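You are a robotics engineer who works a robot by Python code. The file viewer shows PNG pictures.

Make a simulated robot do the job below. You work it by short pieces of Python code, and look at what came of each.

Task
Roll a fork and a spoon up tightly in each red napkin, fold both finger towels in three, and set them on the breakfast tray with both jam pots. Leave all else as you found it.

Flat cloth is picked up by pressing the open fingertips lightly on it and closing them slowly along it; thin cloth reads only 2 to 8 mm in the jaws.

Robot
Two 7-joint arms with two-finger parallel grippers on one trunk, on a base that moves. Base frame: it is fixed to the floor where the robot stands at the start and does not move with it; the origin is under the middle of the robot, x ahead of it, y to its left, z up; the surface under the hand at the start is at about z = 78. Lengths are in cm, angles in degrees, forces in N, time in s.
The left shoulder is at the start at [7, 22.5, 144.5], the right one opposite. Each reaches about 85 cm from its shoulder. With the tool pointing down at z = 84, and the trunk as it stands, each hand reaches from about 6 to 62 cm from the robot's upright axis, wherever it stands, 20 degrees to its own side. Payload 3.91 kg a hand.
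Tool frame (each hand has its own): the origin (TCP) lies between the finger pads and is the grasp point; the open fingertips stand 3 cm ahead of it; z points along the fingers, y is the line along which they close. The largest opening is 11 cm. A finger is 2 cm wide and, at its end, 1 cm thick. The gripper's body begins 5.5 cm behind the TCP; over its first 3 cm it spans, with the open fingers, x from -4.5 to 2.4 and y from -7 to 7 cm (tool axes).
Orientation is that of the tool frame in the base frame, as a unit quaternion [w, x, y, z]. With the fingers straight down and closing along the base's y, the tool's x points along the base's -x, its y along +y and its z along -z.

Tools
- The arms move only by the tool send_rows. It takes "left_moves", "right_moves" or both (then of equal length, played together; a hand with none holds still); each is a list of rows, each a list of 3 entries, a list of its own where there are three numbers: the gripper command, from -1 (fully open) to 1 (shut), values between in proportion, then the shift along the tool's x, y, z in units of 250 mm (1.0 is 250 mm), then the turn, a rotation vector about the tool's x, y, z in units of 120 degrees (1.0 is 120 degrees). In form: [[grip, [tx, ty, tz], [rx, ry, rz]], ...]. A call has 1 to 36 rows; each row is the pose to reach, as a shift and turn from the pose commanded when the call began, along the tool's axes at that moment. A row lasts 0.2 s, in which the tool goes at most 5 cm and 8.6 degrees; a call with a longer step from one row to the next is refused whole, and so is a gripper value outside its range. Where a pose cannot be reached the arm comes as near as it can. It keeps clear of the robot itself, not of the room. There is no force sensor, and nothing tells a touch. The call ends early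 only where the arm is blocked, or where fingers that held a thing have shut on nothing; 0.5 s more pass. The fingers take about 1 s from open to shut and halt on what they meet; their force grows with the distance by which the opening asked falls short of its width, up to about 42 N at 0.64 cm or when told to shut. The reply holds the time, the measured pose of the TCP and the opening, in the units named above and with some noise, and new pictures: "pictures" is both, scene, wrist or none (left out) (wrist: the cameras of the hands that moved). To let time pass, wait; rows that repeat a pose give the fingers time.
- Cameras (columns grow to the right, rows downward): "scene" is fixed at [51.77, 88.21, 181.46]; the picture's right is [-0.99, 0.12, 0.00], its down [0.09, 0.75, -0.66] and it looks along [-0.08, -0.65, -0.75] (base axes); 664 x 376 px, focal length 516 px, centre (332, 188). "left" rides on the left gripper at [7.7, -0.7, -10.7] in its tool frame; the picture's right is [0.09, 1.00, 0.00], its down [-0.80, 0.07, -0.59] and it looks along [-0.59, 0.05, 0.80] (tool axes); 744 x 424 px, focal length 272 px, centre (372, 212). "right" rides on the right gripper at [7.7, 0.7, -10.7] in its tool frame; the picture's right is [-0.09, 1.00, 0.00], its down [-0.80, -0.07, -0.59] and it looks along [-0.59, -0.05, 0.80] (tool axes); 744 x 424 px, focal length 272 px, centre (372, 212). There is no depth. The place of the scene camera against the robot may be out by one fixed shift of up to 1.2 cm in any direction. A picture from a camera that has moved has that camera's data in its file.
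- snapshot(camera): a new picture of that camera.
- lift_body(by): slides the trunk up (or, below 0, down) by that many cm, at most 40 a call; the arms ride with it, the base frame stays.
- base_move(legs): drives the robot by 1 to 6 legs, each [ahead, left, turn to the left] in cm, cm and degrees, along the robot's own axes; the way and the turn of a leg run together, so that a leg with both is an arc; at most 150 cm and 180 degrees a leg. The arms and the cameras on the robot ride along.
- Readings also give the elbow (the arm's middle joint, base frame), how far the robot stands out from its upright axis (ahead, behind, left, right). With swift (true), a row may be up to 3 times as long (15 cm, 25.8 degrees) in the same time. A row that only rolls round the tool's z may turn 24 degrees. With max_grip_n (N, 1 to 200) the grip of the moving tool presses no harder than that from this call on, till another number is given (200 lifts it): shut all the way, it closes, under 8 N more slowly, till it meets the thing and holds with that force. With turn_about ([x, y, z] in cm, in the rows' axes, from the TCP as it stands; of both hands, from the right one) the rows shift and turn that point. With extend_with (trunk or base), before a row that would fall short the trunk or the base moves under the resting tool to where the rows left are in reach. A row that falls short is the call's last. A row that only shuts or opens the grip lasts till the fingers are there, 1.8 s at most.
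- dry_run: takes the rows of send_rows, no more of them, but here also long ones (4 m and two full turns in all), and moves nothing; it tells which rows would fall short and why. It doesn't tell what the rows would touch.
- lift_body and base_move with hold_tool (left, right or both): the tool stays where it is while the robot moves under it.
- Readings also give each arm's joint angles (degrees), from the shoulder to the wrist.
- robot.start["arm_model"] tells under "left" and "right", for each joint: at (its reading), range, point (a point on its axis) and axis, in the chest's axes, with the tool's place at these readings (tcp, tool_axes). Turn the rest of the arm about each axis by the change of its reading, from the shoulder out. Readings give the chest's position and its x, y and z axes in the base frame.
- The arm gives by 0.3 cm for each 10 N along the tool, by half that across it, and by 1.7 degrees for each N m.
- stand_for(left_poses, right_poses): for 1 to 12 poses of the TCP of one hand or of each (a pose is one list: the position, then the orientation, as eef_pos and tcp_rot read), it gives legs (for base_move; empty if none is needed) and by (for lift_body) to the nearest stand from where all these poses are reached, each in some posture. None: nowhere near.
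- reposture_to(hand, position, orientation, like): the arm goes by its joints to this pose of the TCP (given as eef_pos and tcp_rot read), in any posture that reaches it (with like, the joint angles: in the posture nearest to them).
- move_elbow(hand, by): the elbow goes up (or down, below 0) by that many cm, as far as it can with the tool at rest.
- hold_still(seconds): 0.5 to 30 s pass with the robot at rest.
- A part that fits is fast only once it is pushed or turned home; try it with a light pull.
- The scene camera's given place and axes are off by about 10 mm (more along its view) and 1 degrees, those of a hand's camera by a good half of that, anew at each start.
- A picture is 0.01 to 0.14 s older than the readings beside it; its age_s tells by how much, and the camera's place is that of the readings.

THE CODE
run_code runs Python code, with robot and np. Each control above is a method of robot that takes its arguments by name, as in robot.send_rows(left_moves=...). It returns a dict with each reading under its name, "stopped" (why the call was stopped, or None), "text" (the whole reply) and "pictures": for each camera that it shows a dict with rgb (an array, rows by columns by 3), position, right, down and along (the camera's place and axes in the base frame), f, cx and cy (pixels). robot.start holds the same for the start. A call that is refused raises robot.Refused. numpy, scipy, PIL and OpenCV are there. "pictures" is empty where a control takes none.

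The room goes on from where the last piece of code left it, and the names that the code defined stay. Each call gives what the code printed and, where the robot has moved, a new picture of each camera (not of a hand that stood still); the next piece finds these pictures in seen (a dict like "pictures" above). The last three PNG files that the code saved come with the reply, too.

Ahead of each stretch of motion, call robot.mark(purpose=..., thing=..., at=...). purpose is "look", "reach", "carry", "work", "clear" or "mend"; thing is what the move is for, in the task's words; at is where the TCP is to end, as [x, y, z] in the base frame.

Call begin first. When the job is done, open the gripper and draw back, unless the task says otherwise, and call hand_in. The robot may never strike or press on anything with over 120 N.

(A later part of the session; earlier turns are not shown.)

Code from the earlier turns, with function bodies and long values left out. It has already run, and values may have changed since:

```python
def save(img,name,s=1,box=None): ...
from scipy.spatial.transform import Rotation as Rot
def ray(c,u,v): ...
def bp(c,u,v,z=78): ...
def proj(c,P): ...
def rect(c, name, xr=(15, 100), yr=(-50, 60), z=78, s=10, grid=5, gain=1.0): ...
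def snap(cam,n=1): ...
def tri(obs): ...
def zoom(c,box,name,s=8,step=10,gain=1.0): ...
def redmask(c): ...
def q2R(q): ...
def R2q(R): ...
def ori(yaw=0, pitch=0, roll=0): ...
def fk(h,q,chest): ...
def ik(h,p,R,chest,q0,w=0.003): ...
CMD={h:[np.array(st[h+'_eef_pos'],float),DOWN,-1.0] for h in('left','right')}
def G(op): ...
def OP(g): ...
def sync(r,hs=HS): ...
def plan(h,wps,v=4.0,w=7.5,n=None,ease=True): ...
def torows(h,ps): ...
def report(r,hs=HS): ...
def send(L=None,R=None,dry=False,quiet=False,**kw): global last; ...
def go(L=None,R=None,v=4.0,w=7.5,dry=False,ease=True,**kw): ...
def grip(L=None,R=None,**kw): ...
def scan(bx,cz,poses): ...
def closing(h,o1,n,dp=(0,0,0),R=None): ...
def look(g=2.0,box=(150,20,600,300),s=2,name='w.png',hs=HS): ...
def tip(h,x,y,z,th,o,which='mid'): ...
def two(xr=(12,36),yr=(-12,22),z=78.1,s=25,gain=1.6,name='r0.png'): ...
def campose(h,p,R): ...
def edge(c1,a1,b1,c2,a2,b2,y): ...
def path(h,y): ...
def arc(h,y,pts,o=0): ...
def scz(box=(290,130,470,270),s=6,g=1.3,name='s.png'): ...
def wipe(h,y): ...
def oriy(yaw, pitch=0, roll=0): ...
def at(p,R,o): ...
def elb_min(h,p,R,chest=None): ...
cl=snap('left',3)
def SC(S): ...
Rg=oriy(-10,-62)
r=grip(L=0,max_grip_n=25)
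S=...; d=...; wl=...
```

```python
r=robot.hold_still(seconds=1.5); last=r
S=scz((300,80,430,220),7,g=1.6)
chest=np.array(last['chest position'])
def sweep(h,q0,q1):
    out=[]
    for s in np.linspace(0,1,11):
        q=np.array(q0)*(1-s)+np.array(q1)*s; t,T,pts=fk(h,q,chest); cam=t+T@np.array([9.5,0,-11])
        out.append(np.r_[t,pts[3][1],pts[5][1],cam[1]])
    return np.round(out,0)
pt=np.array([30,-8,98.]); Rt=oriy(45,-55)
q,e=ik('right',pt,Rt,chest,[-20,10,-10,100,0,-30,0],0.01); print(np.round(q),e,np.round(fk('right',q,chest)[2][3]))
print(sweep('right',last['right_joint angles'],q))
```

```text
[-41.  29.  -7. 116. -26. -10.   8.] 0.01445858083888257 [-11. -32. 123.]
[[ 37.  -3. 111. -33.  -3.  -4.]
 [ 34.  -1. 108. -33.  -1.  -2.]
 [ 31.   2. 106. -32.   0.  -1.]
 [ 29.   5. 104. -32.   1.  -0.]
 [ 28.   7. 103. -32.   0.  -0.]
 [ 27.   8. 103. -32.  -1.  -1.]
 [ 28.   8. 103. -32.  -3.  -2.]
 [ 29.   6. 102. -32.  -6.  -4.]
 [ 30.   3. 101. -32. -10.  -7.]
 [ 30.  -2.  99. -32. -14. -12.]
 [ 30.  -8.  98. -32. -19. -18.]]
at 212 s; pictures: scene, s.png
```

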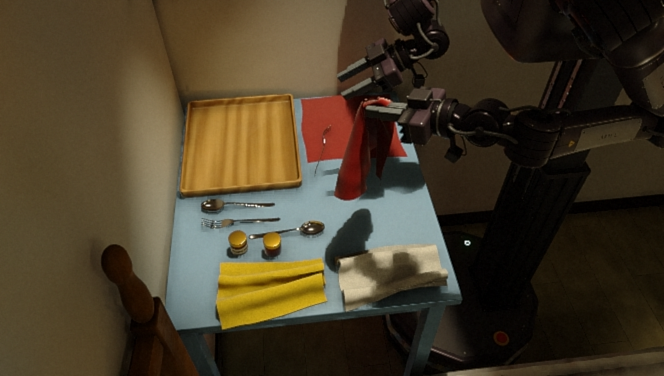

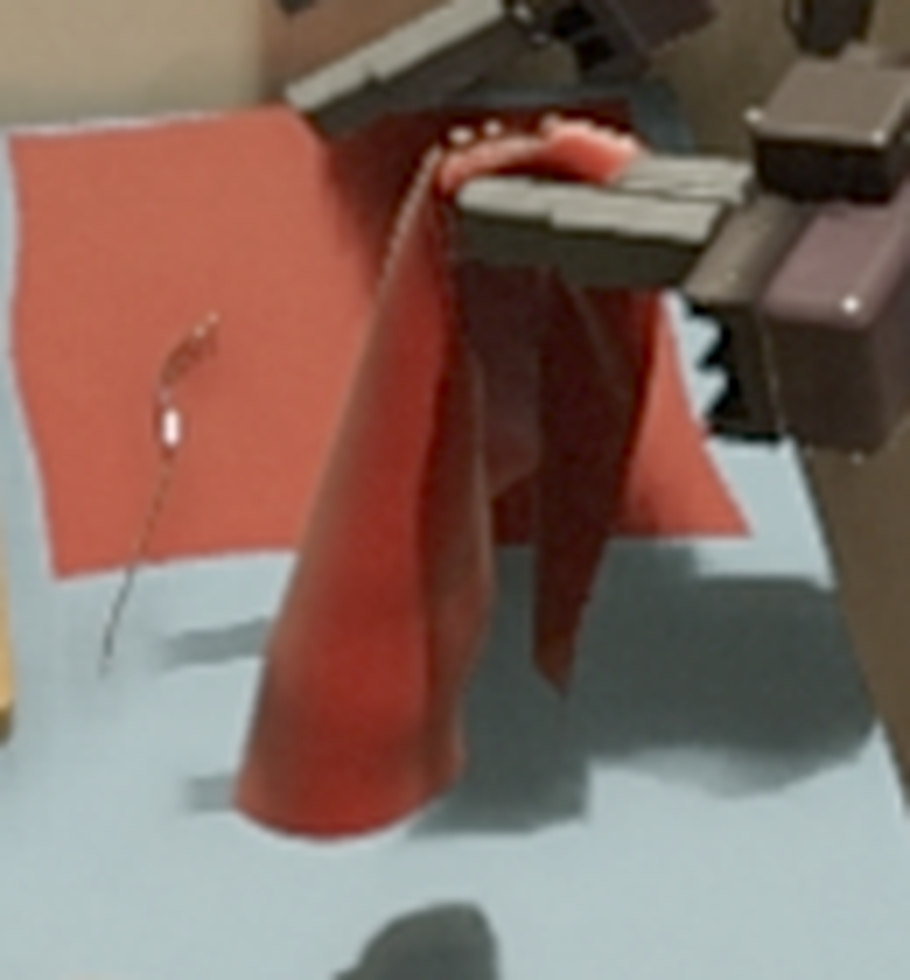

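```python
robot.mark(purpose='mend',thing='red napkin',at=[31,-6,99])
pt=np.array([31,-6,99.]); Rt=oriy(32,-55)
q,e=ik('right',pt,Rt,chest,[-30,0,-10,110,0,-20,0],0.01); print(np.round(q),e,np.round(fk('right',q,chest)[2][3]))
sw=sweep('right',last['right_joint angles'],q); print(sw[:,3].min(),sw[:,1].max())
r=robot.reposture_to(hand='right',position=pt.tolist(),orientation=R2q(Rt),like=[float(x) for x in q]); last=r; sync(r,['right']); report(r,['right'])
Rl=Rot.from_euler('z',-15,degrees=True)*ori(-90,-68)
wl=[at([40,18,119],Rl,None)]
d=go(L=wl,dry=True)
if 'every' in d['text']:
    go(L=wl,v=3.0)
    robot.hold_still(seconds=2.0)
look(1.7,box=(200,0,650,290),s=2.2,hs=('right',)); S=scz((280,60,430,250),5,g=1.6)
```

```text
[-45.  16.  -9. 119. -15. -17.  -0.] 0.00813115188147046 [-14. -25. 122.]
-33.0 13.0
right pos [31.03, -6.03, 99.03] err [0. 0. 0.] [0. 0. 0.] open 4.99 q [-45, 16, -9, 120, -15, -17, 0] elb [-13.9, -25.5, 122.5]
t 216.9 chest [-1.94, 4.99, 144.41] base [-1.84, 5.0, 0.2]
dry 13 left hand would fall short: row 2, 3, 4, 5, 6, 7, 8, 9, 10, 11, 12, 13 (row 2: the arm would meet the robot's body; short by 0.2 cm and 7.0 degrees; the last pose is in reach with the trunk moved by -35.0 cm; with extend_with the robot looks for a place from which the rows are in reach)
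at 218 s; pictures: scene, right, w.png, s.png
```

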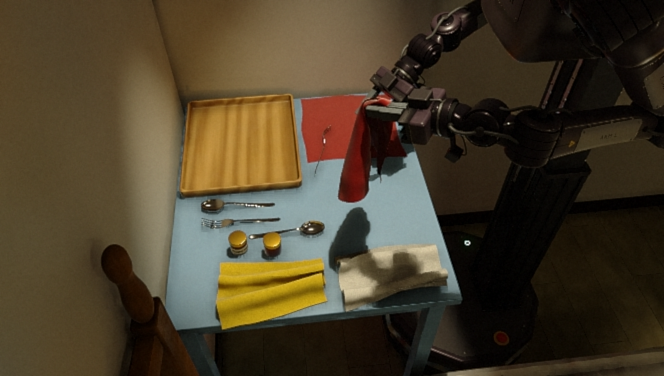

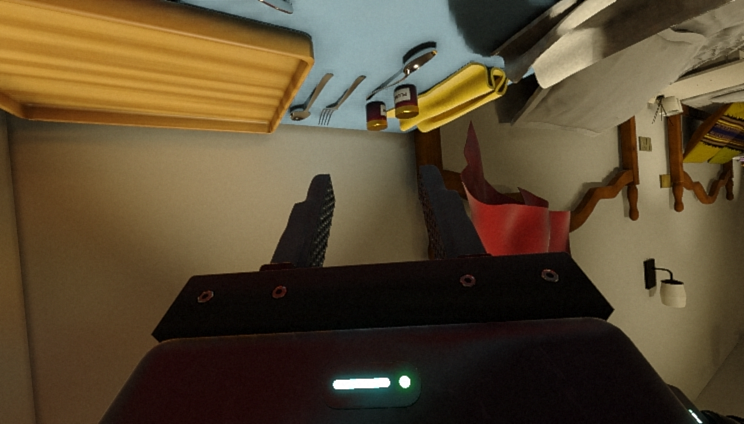

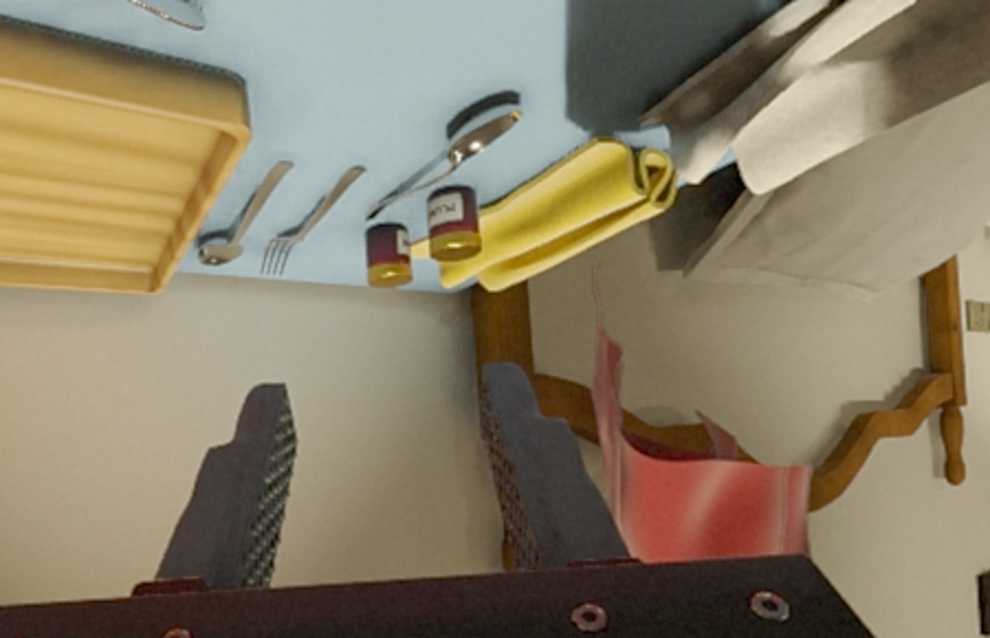

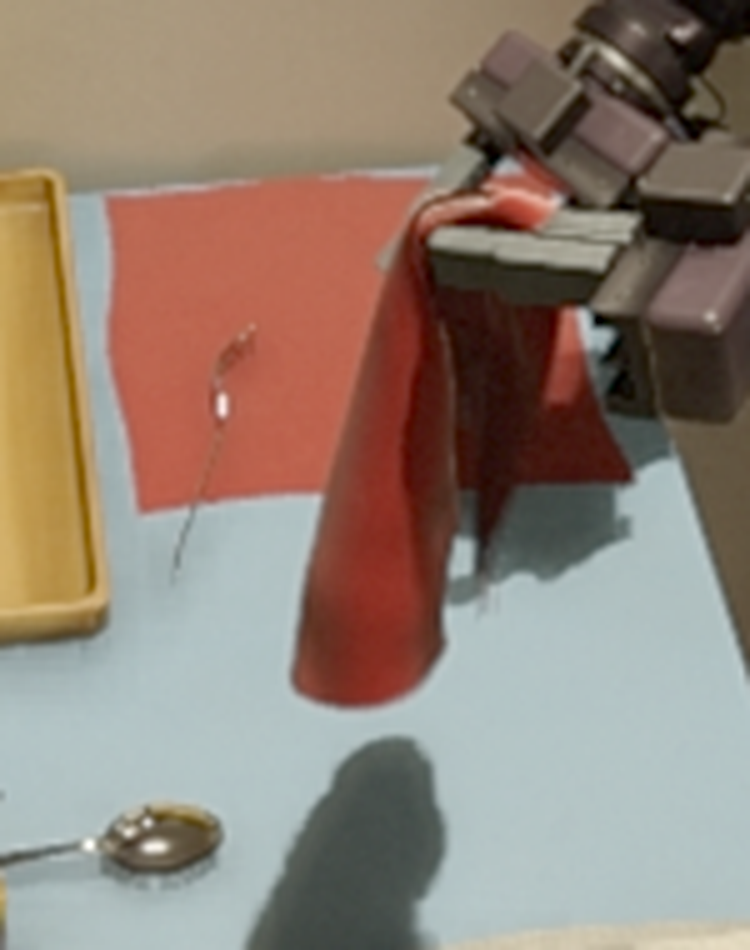

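```python
Rl=Rot.from_euler('z',-20,degrees=True)*ori(-90,-65)
ok=None
for wl in ([at([43,15,118],oriy(-30,-72),None),at([44,14,118],Rl,None)],[at([46,15,117],oriy(-25,-72),None),at([46,14,117],Rl,None)]):
    d=go(L=wl,dry=True)
    if 'every' in d['text']: ok=wl; break
if ok:
    robot.mark(purpose='mend',thing='red napkin',at=ok[-1][0].tolist())
    go(L=ok,v=3.0)
    robot.hold_still(seconds=3.0)
    look(1.7,box=(200,0,650,290),s=2.2,hs=('right',)); S=scz((270,60,420,250),5,g=1.6)
```

```text
dry 22 every row is in reach
left pos [41.34, 14.94, 119.37] err [-0.11  0.01  0.1 ] [ 0.2  0.  -0. ] open 0.16 q [-27, 15, -18, 140, 0, -44, -85] elb [-6.7, 34.7, 117.6]
t 225.2 chest [-1.89, 4.99, 144.31] base [-1.84, 5.0, 0.2]
at 228 s; pictures: scene, left, w.png, s.png
```

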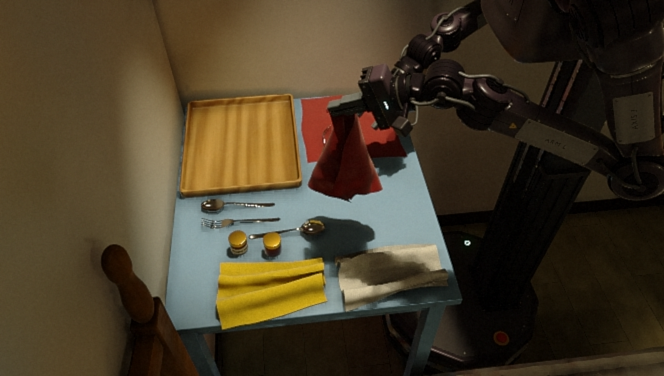

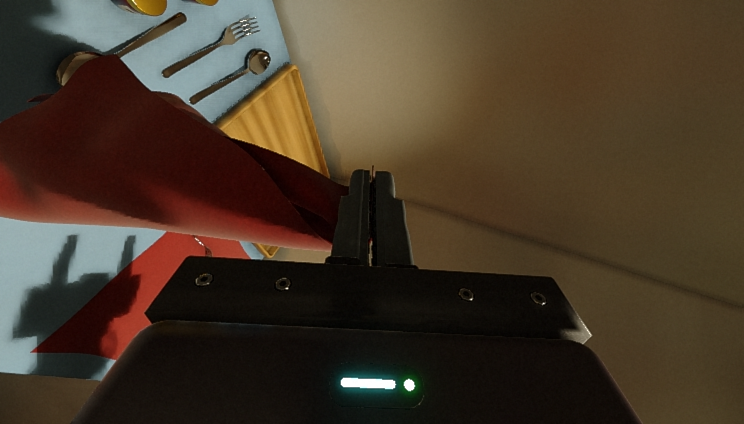

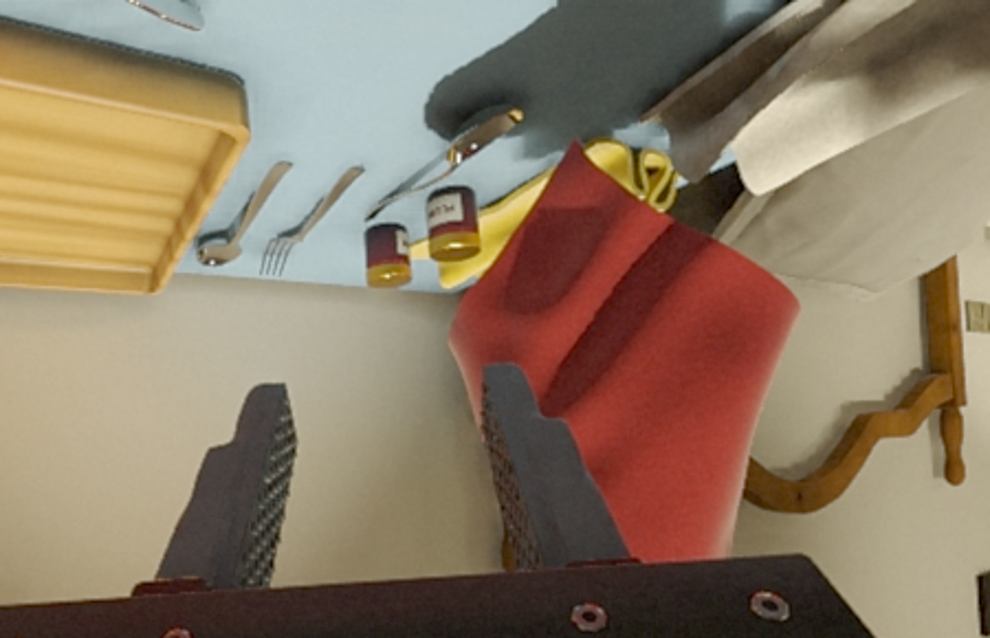

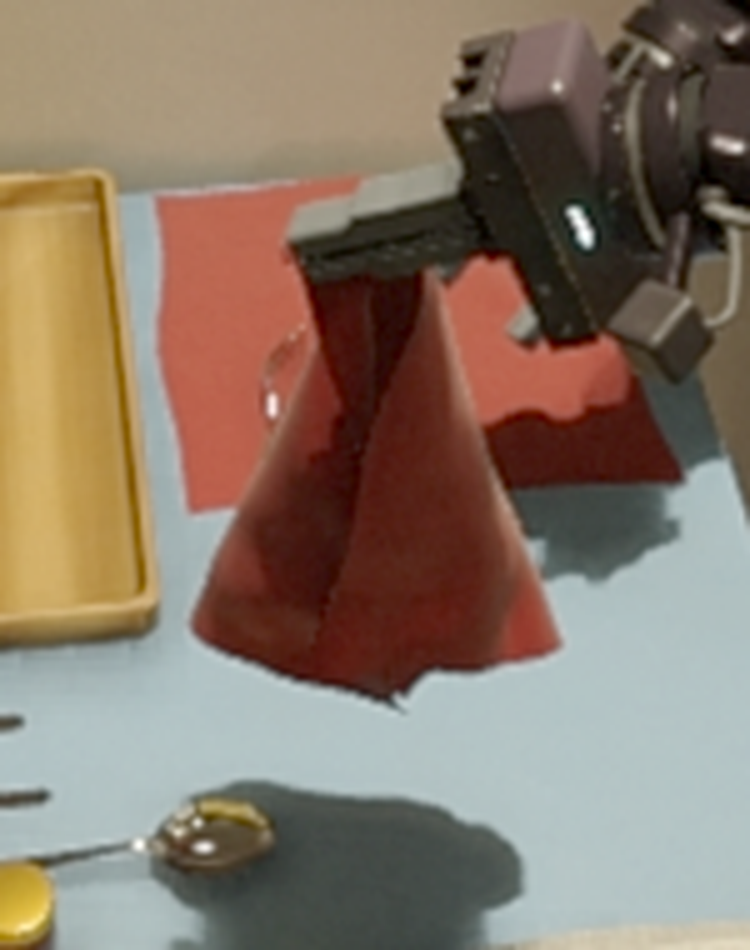

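```python
def planlong(h,wps,**k):
    # chain several plans (for turns beyond 180 degrees)
    keep=list(CMD[h]); out=[]
    for seg in wps:
        p=plan(h,seg,**k); out+=p; CMD[h]=list(p[-1])
    CMD[h]=keep; return out
ok=None
for pt_ in (-30,-38):
    wl=[at([44,13,116.5],ori(-45,pt_-10),None),at([44,12,116],ori(10,pt_),None),at([44,12,116],ori(66,pt_),None)]
    d=go(L=wl,dry=True)
    if 'every' in d['text']: ok=wl; break
if ok:
    robot.mark(purpose='mend',thing='red napkin',at=ok[-1][0].tolist())
    go(L=ok,v=3.0)
    robot.hold_still(seconds=3.0)
    look(1.7,box=(300,0,650,290),s=3,hs=('right',)); S=scz((270,60,420,250),5,g=1.6)
```

```text
dry 25 every row is in reach
left pos [42.39, 11.99, 118.66] err [-0.11 -0.01  0.06] [ 0.2 -0.3 -0. ] open 0.16 q [24, 26, -55, 127, 38, -105, 88] elb [17.3, 39.1, 119.5]
t 236.5 chest [-1.75, 4.99, 144.39] base [-1.84, 5.0, 0.2]
at 240 s; pictures: scene, left, w.png, s.png
```

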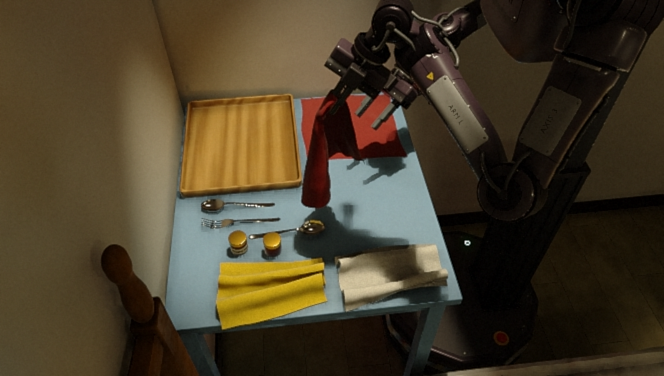

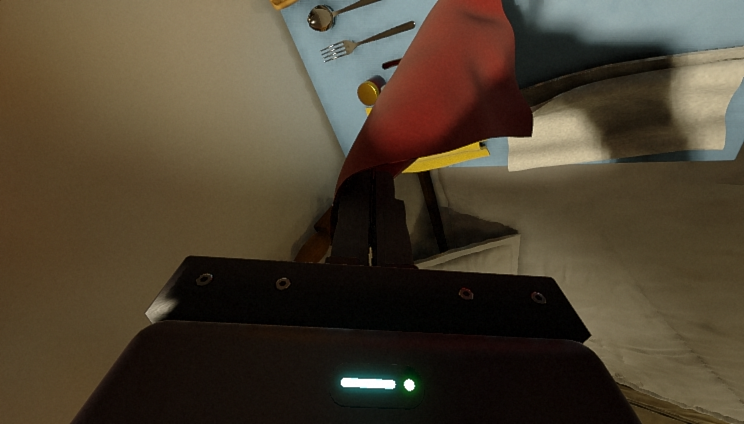

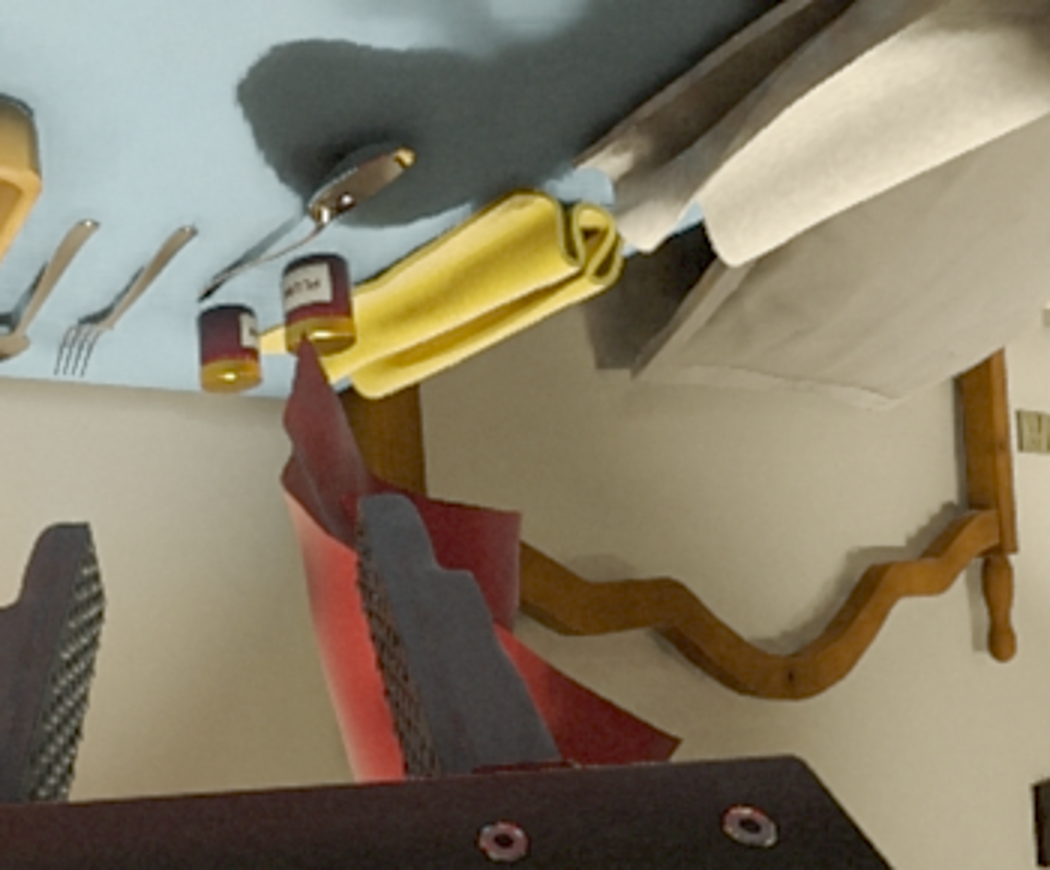

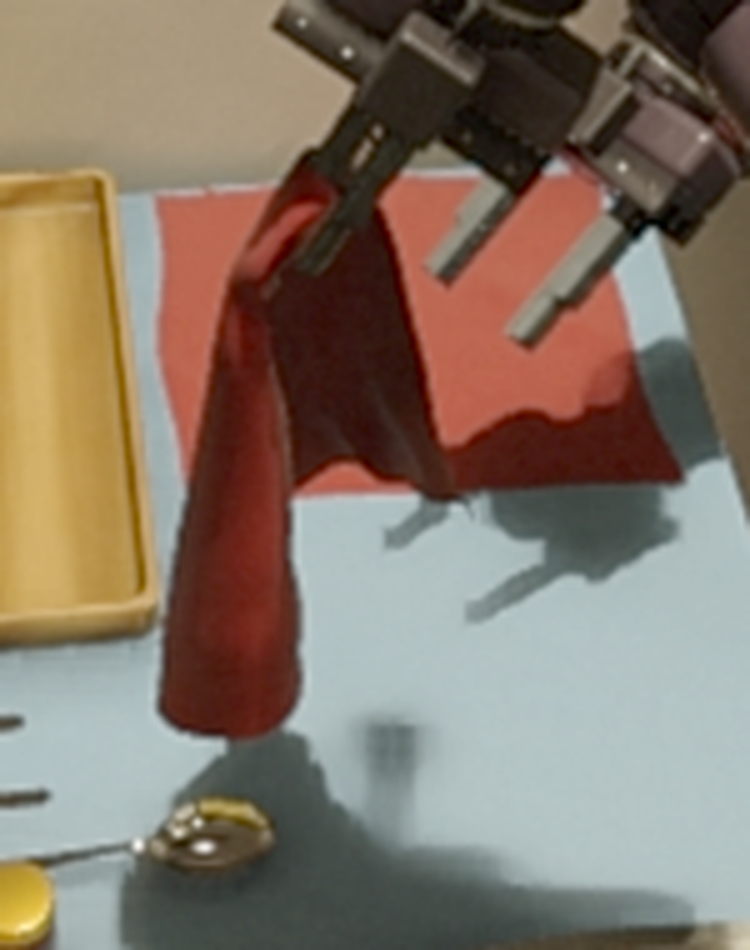

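```python
S=snap('scene',3); Rr=snap('right',3); Ll=snap('left',3)
from PIL import Image
Image.fromarray(np.uint8(S['rgb'])).resize((1328,752)).save('s.png')
Image.fromarray(np.uint8(Rr['rgb'])).resize((1488,848)).save('r.png')
Image.fromarray(np.uint8(Ll['rgb'])).resize((1488,848)).save('l.png')
```

```text
at 240 s; pictures: s.png, r.png, l.png
```

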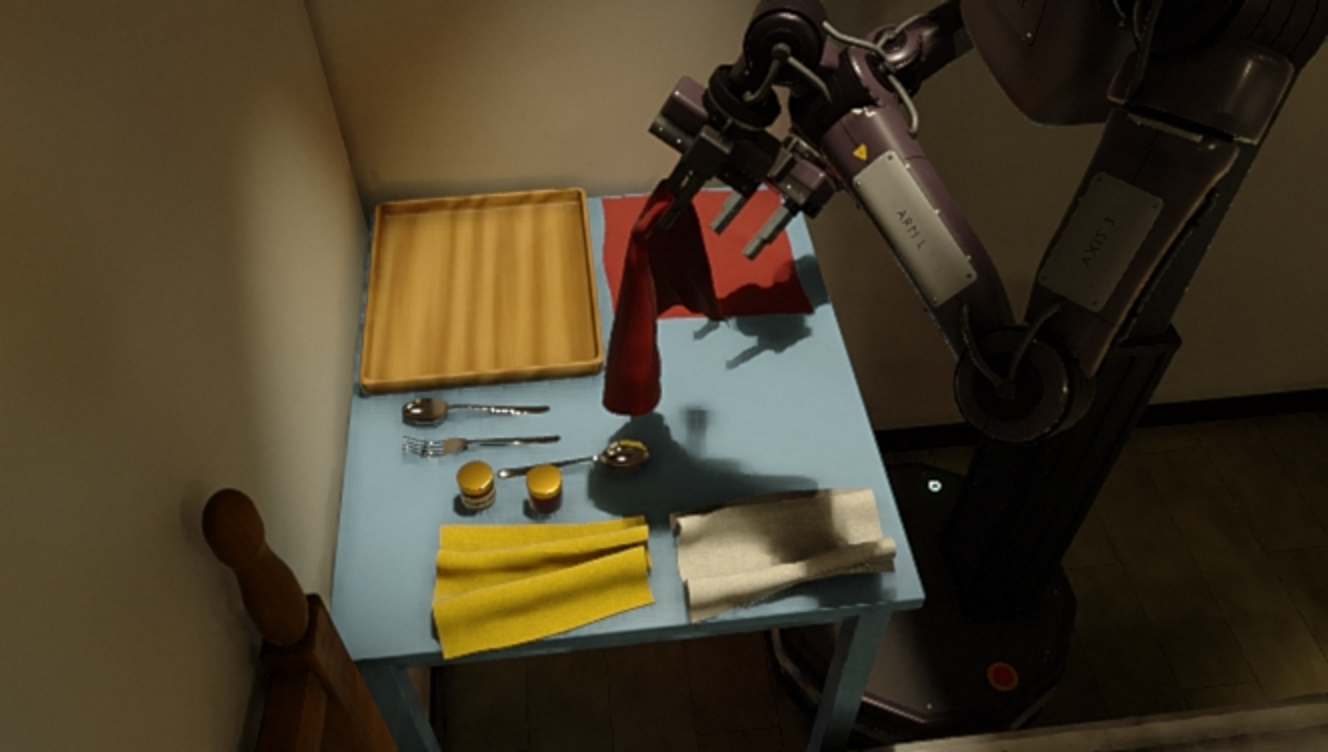

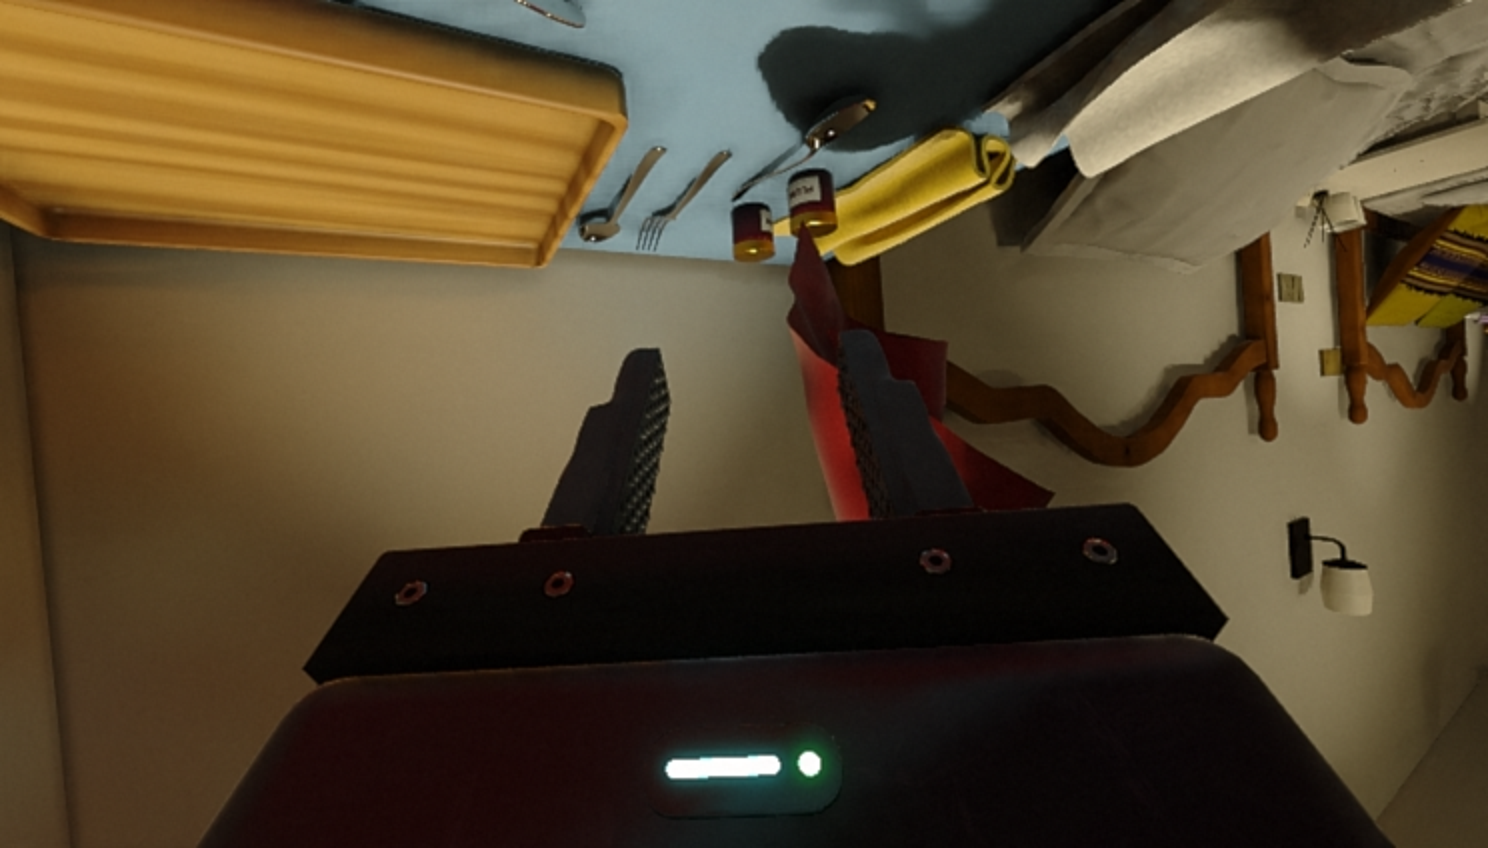

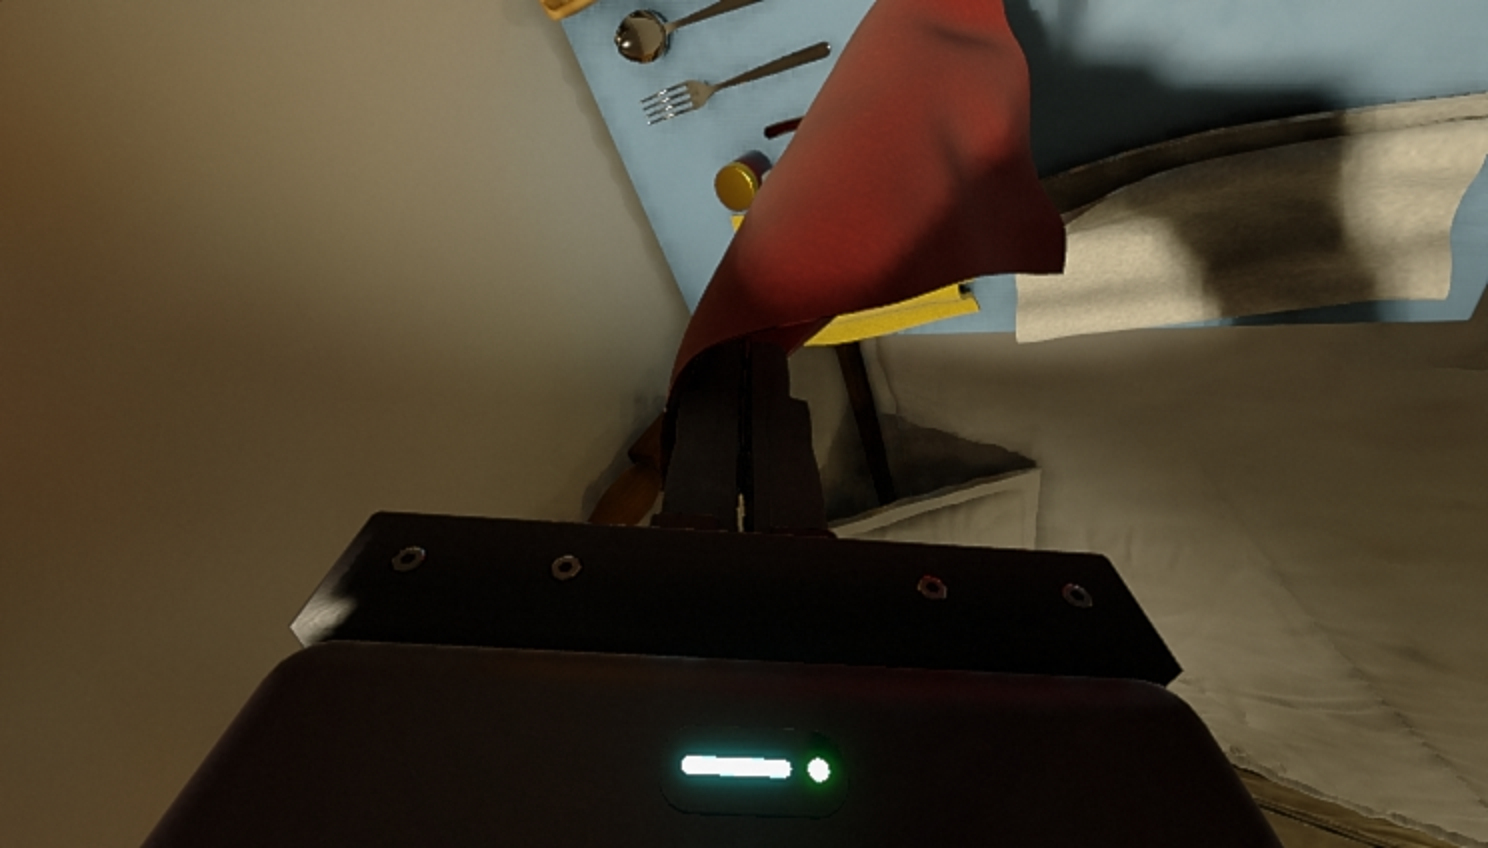

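```python
Sc=SC(S)
print(tri([(Rr,527,247),(Sc,363,161)]))
print(tri([(Rr,527,247),(Ll,532,136)]))
print(tri([(Rr,527,247),(Ll,532,136),(Sc,363,161)]))
print('other', tri([(Rr,473,171),(Ll,532,136)]), tri([(Rr,473,171),(Sc,363,161)]))
print('low', tri([(Rr,402,111),(Sc,315,206)]))
def g(a,gm): return (255*(a/255.0)**(1/gm)).astype(np.uint8)
c=dict(S); c['rgb']=g(S['rgb'],1.8); zoom(c,(285,70,425,220),'s.png',s=7)
c=dict(Rr); c['rgb']=g(Rr['rgb'],1.8); zoom(c,(370,90,560,280),'r.png',s=5)
c=dict(Ll); c['rgb']=g(Ll['rgb'],1.8); zoom(c,(310,0,560,230),'l.png',s=4)
print(Rr['position'],Ll['position'])
```

```text
(array([ 36.82584101,  15.21447451, 104.52012463]), [array([-1.9,  0.6]), array([0.7, 0.5])])
(array([ 37.1285448 ,  16.01923166, 104.59483919]), [array([-0.1, -0. ]), array([ 0., -0.])])
(array([ 37.05090885,  15.74007095, 104.82401321]), [array([-0.8,  2.6]), array([ 0.8, -2. ]), array([0.1, 1.4])])
other (array([40.40565284, 17.48732738, 96.48078684]), [array([30.4,  4.3]), array([-26.8, -21.6])]) (array([35.57019394,  7.03222568, 96.45931269]), [array([ 3.5, -1.9]), array([-1.1, -0.9])])
low (array([47.75950314,  9.94403299, 86.40052753]), [array([ 7.6, -5.7]), array([-3.5, -3.5])])
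[ 19.52 -12.33  98.85] [ 34.82   4.72 126.61]
at 240 s; pictures: s.png, r.png, l.png
```

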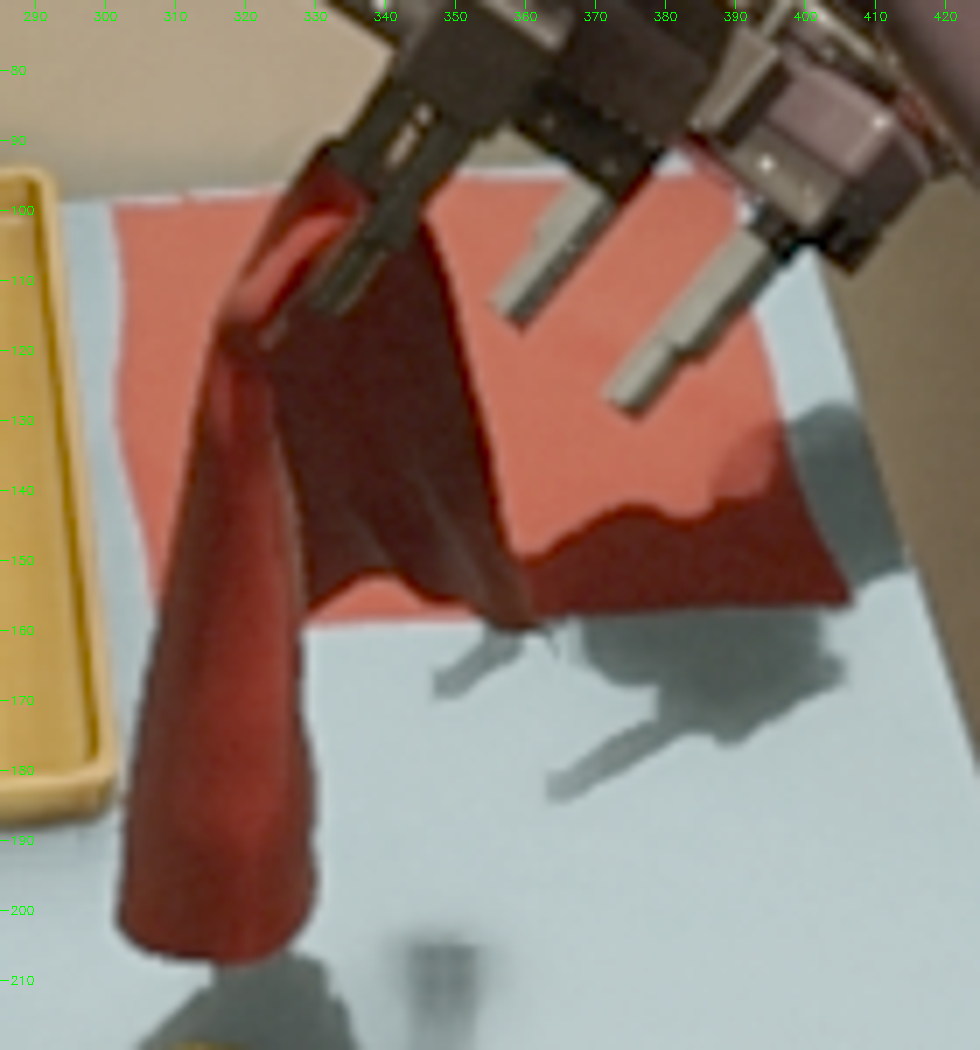

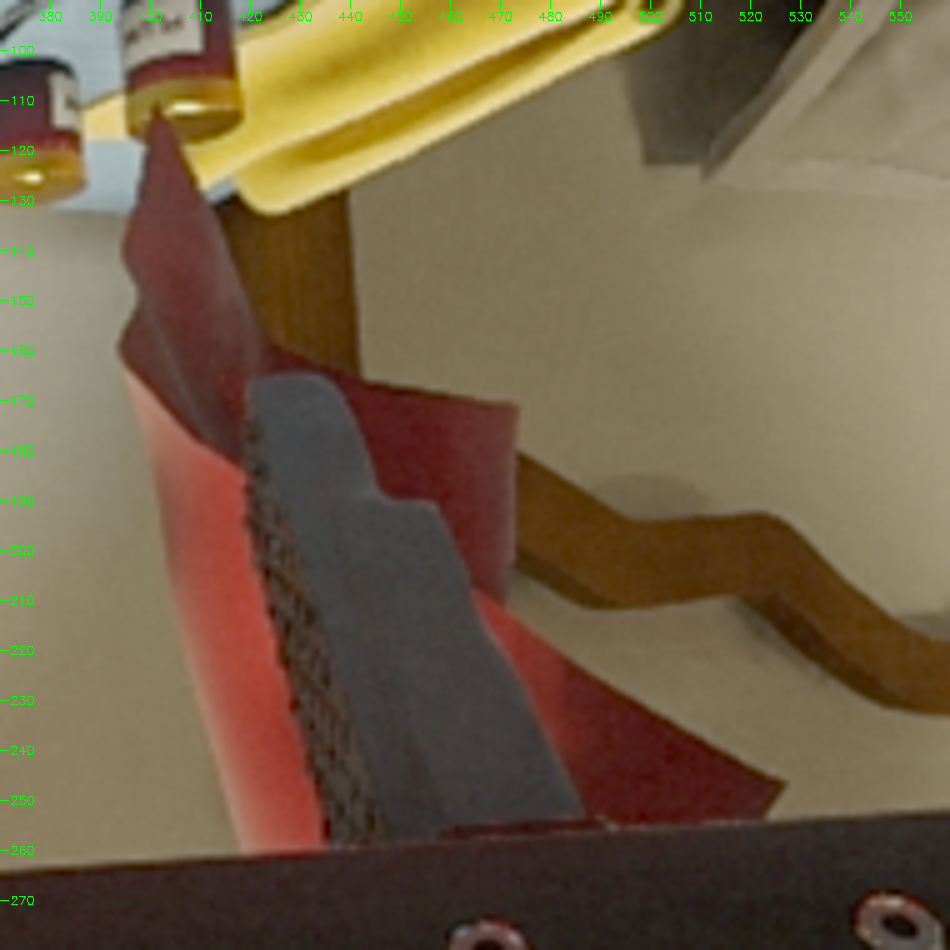

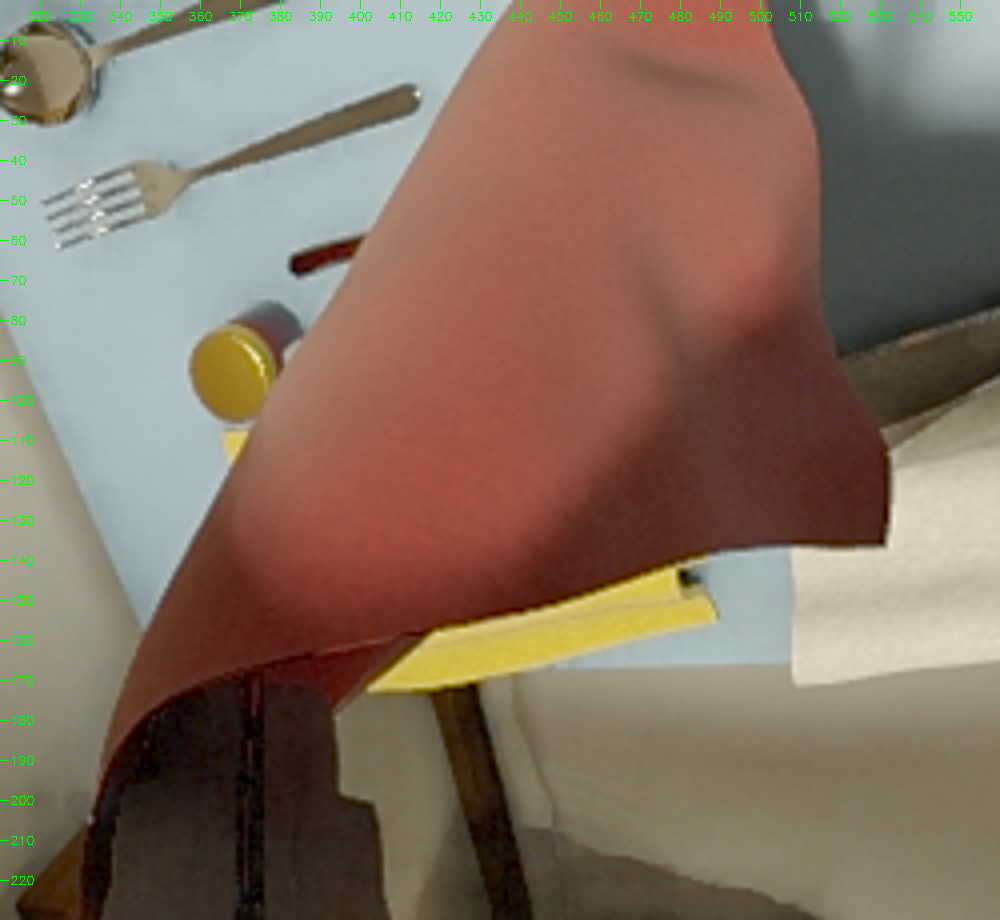

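```python
def dens(poly,n=30):
    poly=np.array(poly,float); return np.vstack([np.linspace(poly[i],poly[i+1],n) for i in range(len(poly)-1)])
def match(c1,pts,c2,poly):
    D=dens(poly); out=[]
    for u,v in pts:
        best=min(((np.abs(np.array(tri([(c1,u,v),(c2,a,b)])[1])).sum(),a,b) for a,b in D))
        p,e=tri([(c1,u,v),(c2,best[1],best[2])]); out.append(p); print((u,v),np.round(p,1),np.round(best,1))
    return np.array(out)
print('bottom')
B=match(Rr,[(527,247),(510,239.5),(490,230),(465,218),(419,194),(405,177)],Ll,[(531.5,136),(532,112),(518,88),(514.5,75),(514.5,40),(511,22),(503,5),(501,0)])
print('top')
T=match(Ll,[(531.5,136),(510,136.5),(490,137.5),(450,151),(415,158),(375,166),(345,179)],Sc,[(364,164),(362,160),(358,152),(353,128),(346,101),(338,92),(330,90)])
print(tri([(Rr,473,171),(Sc,329,200)]))
for h in ('left','right'):
    print(h,[j['range'] for j in robot.start['arm_model'][h]['joints']] if 'joints' in robot.start['arm_model'][h] else robot.start['arm_model'][h])
```

```text
bottom
(527, 247) [ 37.1  16.  104.6] [5.000e-01 5.315e+02 1.360e+02]
(510, 239.5) [ 37.6  13.9 103.5] [1.000e-01 5.272e+02 1.037e+02]
(490, 230) [ 38.5  12.  102.4] [1.000e-01 5.147e+02 7.590e+01]
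(465, 218) [ 38.9   8.9 100.8] [  0.  511.5  24.5]
(419, 194) [40.8  6.4 98. ] [ 36.9 501.    0. ]
(405, 177) [41.4  6.1 96.2] [ 52.8 501.    0. ]
top
(531.5, 136) [ 37.1  15.8 105.1] [  0.  362.9 161.8]
(510, 136.5) [ 38.1  14.5 107.4] [2.000e-01 3.575e+02 1.495e+02]
(490, 137.5) [ 38.7  12.8 110.6] [2.00e-01 3.54e+02 1.33e+02]
(450, 151) [ 39.6  11.4 114.6] [  0.6 349.1 113.1]
(415, 158) [ 40.3  10.3 117. ] [1.000e-01 3.452e+02 1.001e+02]
(375, 166) [ 41.4   9.7 118.4] [  0.  339.1  93.2]
(345, 179) [ 42.6   9.9 119.2] [3.000e-01 3.333e+02 9.080e+01]
(array([44.37009843, 17.04218063, 95.36207412]), [array([ 0.4, -0.3]), array([-0.2, -0.2])])
left {'at': [-16.66, -1.56, -9.97, 118.96, -19.07, -103.42, 27.72], 'range': [[-66.0, 170.0], [-23.0, 147.0], [-147.0, 147.0], [2.0, 144.0], [-84.0, 84.0], [-115.0, 115.0], [-172.0, 172.0]], 'point': [[6.69, 15.52, 0.03], [6.69, 22.52, 0.03], [4.13, 22.27, -8.59], [0.04, 21.35, -29.27], [27.96, 17.19, -24.86], [34.42, 13.8, -23.1], [34.44, 13.8, -28.6]], 'axis': [[0.0, -1.0, 0.0001], [0.9587, 0.0, -0.2846], [0.2845, 0.0274, 0.9583], [-0.1583, -0.9845, 0.0752], [-0.2089, 0.1078, 0.972], [-0.465, -0.8853, -0.0018], [-0.0035, -0.0002, 1.0]], 'slides': [False, False, False, False, False, False, False], 'tcp': [34.48, 13.8, -42.1], 'tool_axes': [[-1.0, -0.0001, -0.0035], [-0.0001, 1.0, 0.0002], [0.0035, 0.0002, -1.0]]}
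right {'at': [-7.56, 1.03, -9.78, 95.61, 7.95, -87.89, 1.89], 'range': [[-66.0, 170.0], [-23.0, 147.0], [-147.0, 147.0], [2.0, 144.0], [-84.0, 84.0], [-115.0, 115.0], [-172.0, 172.0]], 'point': [[6.69, -15.48, 0.04], [6.69, -22.48, 0.04], [5.52, -22.65, -8.89], [4.76, -22.69, -29.97], [32.75, -17.83, -32.91], [40.25, -17.58, -33.16], [40.27, -17.58, -38.66]], 'axis': [[0.0, -1.0, 0.0001], [-0.9916, 0.0, 0.1295], [-0.1294, -0.0181, -0.9914], [0.1707, -0.9853, -0.0043], [-0.0333, -0.0015, -0.9994], [0.0328, -0.9995, 0.0004], [0.0035, -0.0002, -1.0]], 'slides': [False, False, False, False, False, False, False], 'tcp': [40.31, -17.58, -52.16], 'tool_axes': [[-1.0, 0.0002, -0.0035], [0.0002, 1.0, -0.0002], [0.0035, -0.0002, -1.0]]}
at 240 s; pictures: none, as the robot has not moved
```

```python
pL,RL,_=CMD['left']; tipL=pL+3*RL.apply([0,0,1]); print(tipL, last['chest position'], last['left_joint angles'] if 'left_joint angles' in last else '')
chest=np.array(last['chest position'])
C=np.array([37.1,16.0,104.6])
for a in (50,65,80):
  for T in ([44,8,116],[46,12,116],[42,14,116]):
    Rz=Rot.from_euler('z',a,degrees=True); Rn=Rz*RL; p=at(T,Rn,0)[0]
    q,e=ik('left',p,Rn,chest,[24,26,-55,127,38,-105,88+a])
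    print(a,T,np.round(q),round(e,2),'corner',np.round(np.array(T)+Rz.apply(C-tipL),1),'cam',np.round(p+Rn.apply([7.7,0,-10.7])))
```

```text
[ 44.  12. 116.] [-1.75, 4.99, 144.39] [24.0, 25.7, -54.9, 126.8, 37.5, -104.9, 87.6]
50 [44, 8, 116] [  30.   10.  -54.  106.    0. -114.  163.] 5.37 corner [ 36.5   5.3 104.6] cam [ 43.  -4. 126.]
50 [46, 12, 116] [  29.   14.  -49.  108.    0. -114.  158.] 4.23 corner [ 38.5   9.3 104.6] cam [ 45.   0. 126.]
50 [42, 14, 116] [  22.   21.  -49.  119.    0. -114.  160.] 5.12 corner [ 34.5  11.3 104.6] cam [ 41.   2. 126.]
65 [44, 8, 116] [  32.    8.  -55.   99.    6. -114.  171.] 8.04 corner [ 37.5   3.4 104.6] cam [ 46.  -4. 126.]
65 [46, 12, 116] [  30.   11.  -48.  102.    0. -114.  171.] 6.94 corner [ 39.5   7.4 104.6] cam [ 48.   0. 126.]
65 [42, 14, 116] [  23.   19.  -48.  114.    1. -114.  171.] 7.95 corner [ 35.5   9.4 104.6] cam [ 44.   2. 126.]
80 [44, 8, 116] [  36.    5.  -57.   89.   20. -114.  171.] 10.71 corner [ 38.9   1.9 104.6] cam [ 49.  -3. 126.]
80 [46, 12, 116] [  34.   10.  -51.   93.   15. -114.  171.] 9.59 corner [ 40.9   5.9 104.6] cam [ 51.   1. 126.]
80 [42, 14, 116] [  27.   19.  -51.  107.   16. -114.  171.] 10.82 corner [ 36.9   7.9 104.6] cam [ 47.   3. 126.]
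at 240 s; pictures: none, as the robot has not moved
```

```python
for a,pt in ((55,-22),(60,-18),(65,-15)):
  for T in ([44,8,113],[46,10,113],[46,6,113]):
    Rz=Rot.from_euler('z',a,degrees=True); Rn=Rz*ori(66,pt); p=at(T,Rn,0)[0]
    q,e=ik('left',p,Rn,chest,[24,26,-55,127,38,-105,88+a])
    print(a,pt,T,np.round(q),round(e,2),'corner',np.round(np.array(T)+Rz.apply(C-tipL),1),'cam',np.round(p+Rn.apply([7.7,0,-10.7])))
Rn=Rot.from_euler('z',58,degrees=True)*ori(66,-20)
d=go(L=[at([45,8,113],Rn,0)],dry=True)
```

```text
55 -22 [44, 8, 113] [  25.    6.  -47.  103.    0. -114.  164.] 4.0 corner [ 36.8   4.6 101.6] cam [ 45.  -3. 125.]
55 -22 [46, 10, 113] [  25.    7.  -44.  102.    0. -114.  160.] 3.26 corner [ 38.8   6.6 101.6] cam [ 47.  -1. 125.]
55 -22 [46, 6, 113] [  29.    1.  -48.   96.    0. -114.  164.] 3.33 corner [ 38.8   2.6 101.6] cam [ 47.  -5. 125.]
60 -18 [44, 8, 113] [  23.    4.  -43.  102.    0. -114.  165.] 4.39 corner [ 37.1   4.  101.6] cam [ 46.  -2. 125.]
60 -18 [46, 10, 113] [  24.    4.  -40.  101.    0. -114.  162.] 3.75 corner [ 39.1   6.  101.6] cam [ 48.   0. 125.]
60 -18 [46, 6, 113] [  27.   -1.  -43.   95.    0. -114.  166.] 3.7 corner [ 39.1   2.  101.6] cam [ 48.  -4. 125.]
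65 -15 [44, 8, 113] [  21.    2.  -40.  101.    0. -114.  168.] 4.7 corner [ 37.5   3.4 101.6] cam [ 48.  -1. 125.]
65 -15 [46, 10, 113] [  23.    2.  -37.  100.    0. -114.  164.] 4.12 corner [ 39.5   5.4 101.6] cam [ 50.   1. 125.]
65 -15 [46, 6, 113] [  26.   -3.  -40.   94.    0. -114.  168.] 3.98 corner [ 39.5   1.4 101.6] cam [ 50.  -3. 125.]
dry 9 left hand would fall short: row 6, 7, 8, 9 (row 6: joint 6 at its end (1 is at the shoulder); short by 0.9 cm and 9.0 degrees; another posture of the arm reaches the last pose; with extend_with the robot looks for a place from which the rows are in reach)
at 240 s; pictures: scene
```

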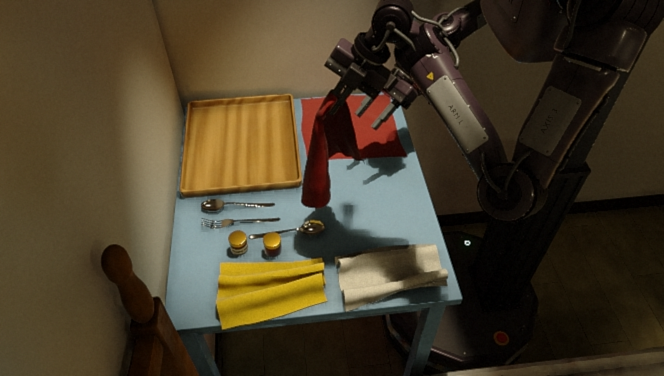

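```python
Lw=[at([46,4,114],ori(112,-30),0)]
Rw=[(np.array([29,-1,104.5]),oriy(-5,-57),6)]
d=go(L=Lw,R=Rw,dry=True,v=3,w=5)
if 'every' in d['text']:
    robot.mark(purpose='mend',thing='red napkin',at=[29,-1,104.5])
    r=go(L=Lw,R=Rw,v=3,w=5)
    S=snap('scene',3); Rr=snap('right',3); Ll=snap('left',3)
    c=dict(S); c['rgb']=g(S['rgb'],1.8); zoom(c,(275,50,435,220),'s.png',s=6)
    c=dict(Rr); c['rgb']=g(Rr['rgb'],1.8); zoom(c,(250,40,560,290),'r.png',s=4)
    c=dict(Ll); c['rgb']=g(Ll['rgb'],1.8); zoom(c,(250,0,600,280),'l.png',s=3)
```

```text
dry 11 every row is in reach
left pos [44.41, 4.04, 116.68] err [-0.09  0.04  0.08] [-0.  -0.1  0.1] open 0.16 q [36, 15, -69, 112, 48, -105, 134] elb [22.8, 33.5, 120.8]
right pos [29.01, -0.91, 104.45] err [ 0.01  0.09 -0.05] [-0.3 -0.   0. ] open 5.8 q [-45, 2, -45, 121, 49, -8, -18] elb [-15.3, -16.9, 122.2]
t 242.8 chest [-1.73, 5.01, 144.29] base [-1.84, 5.0, 0.2]
at 243 s; pictures: scene, right, left, s.png, r.png, l.png
```

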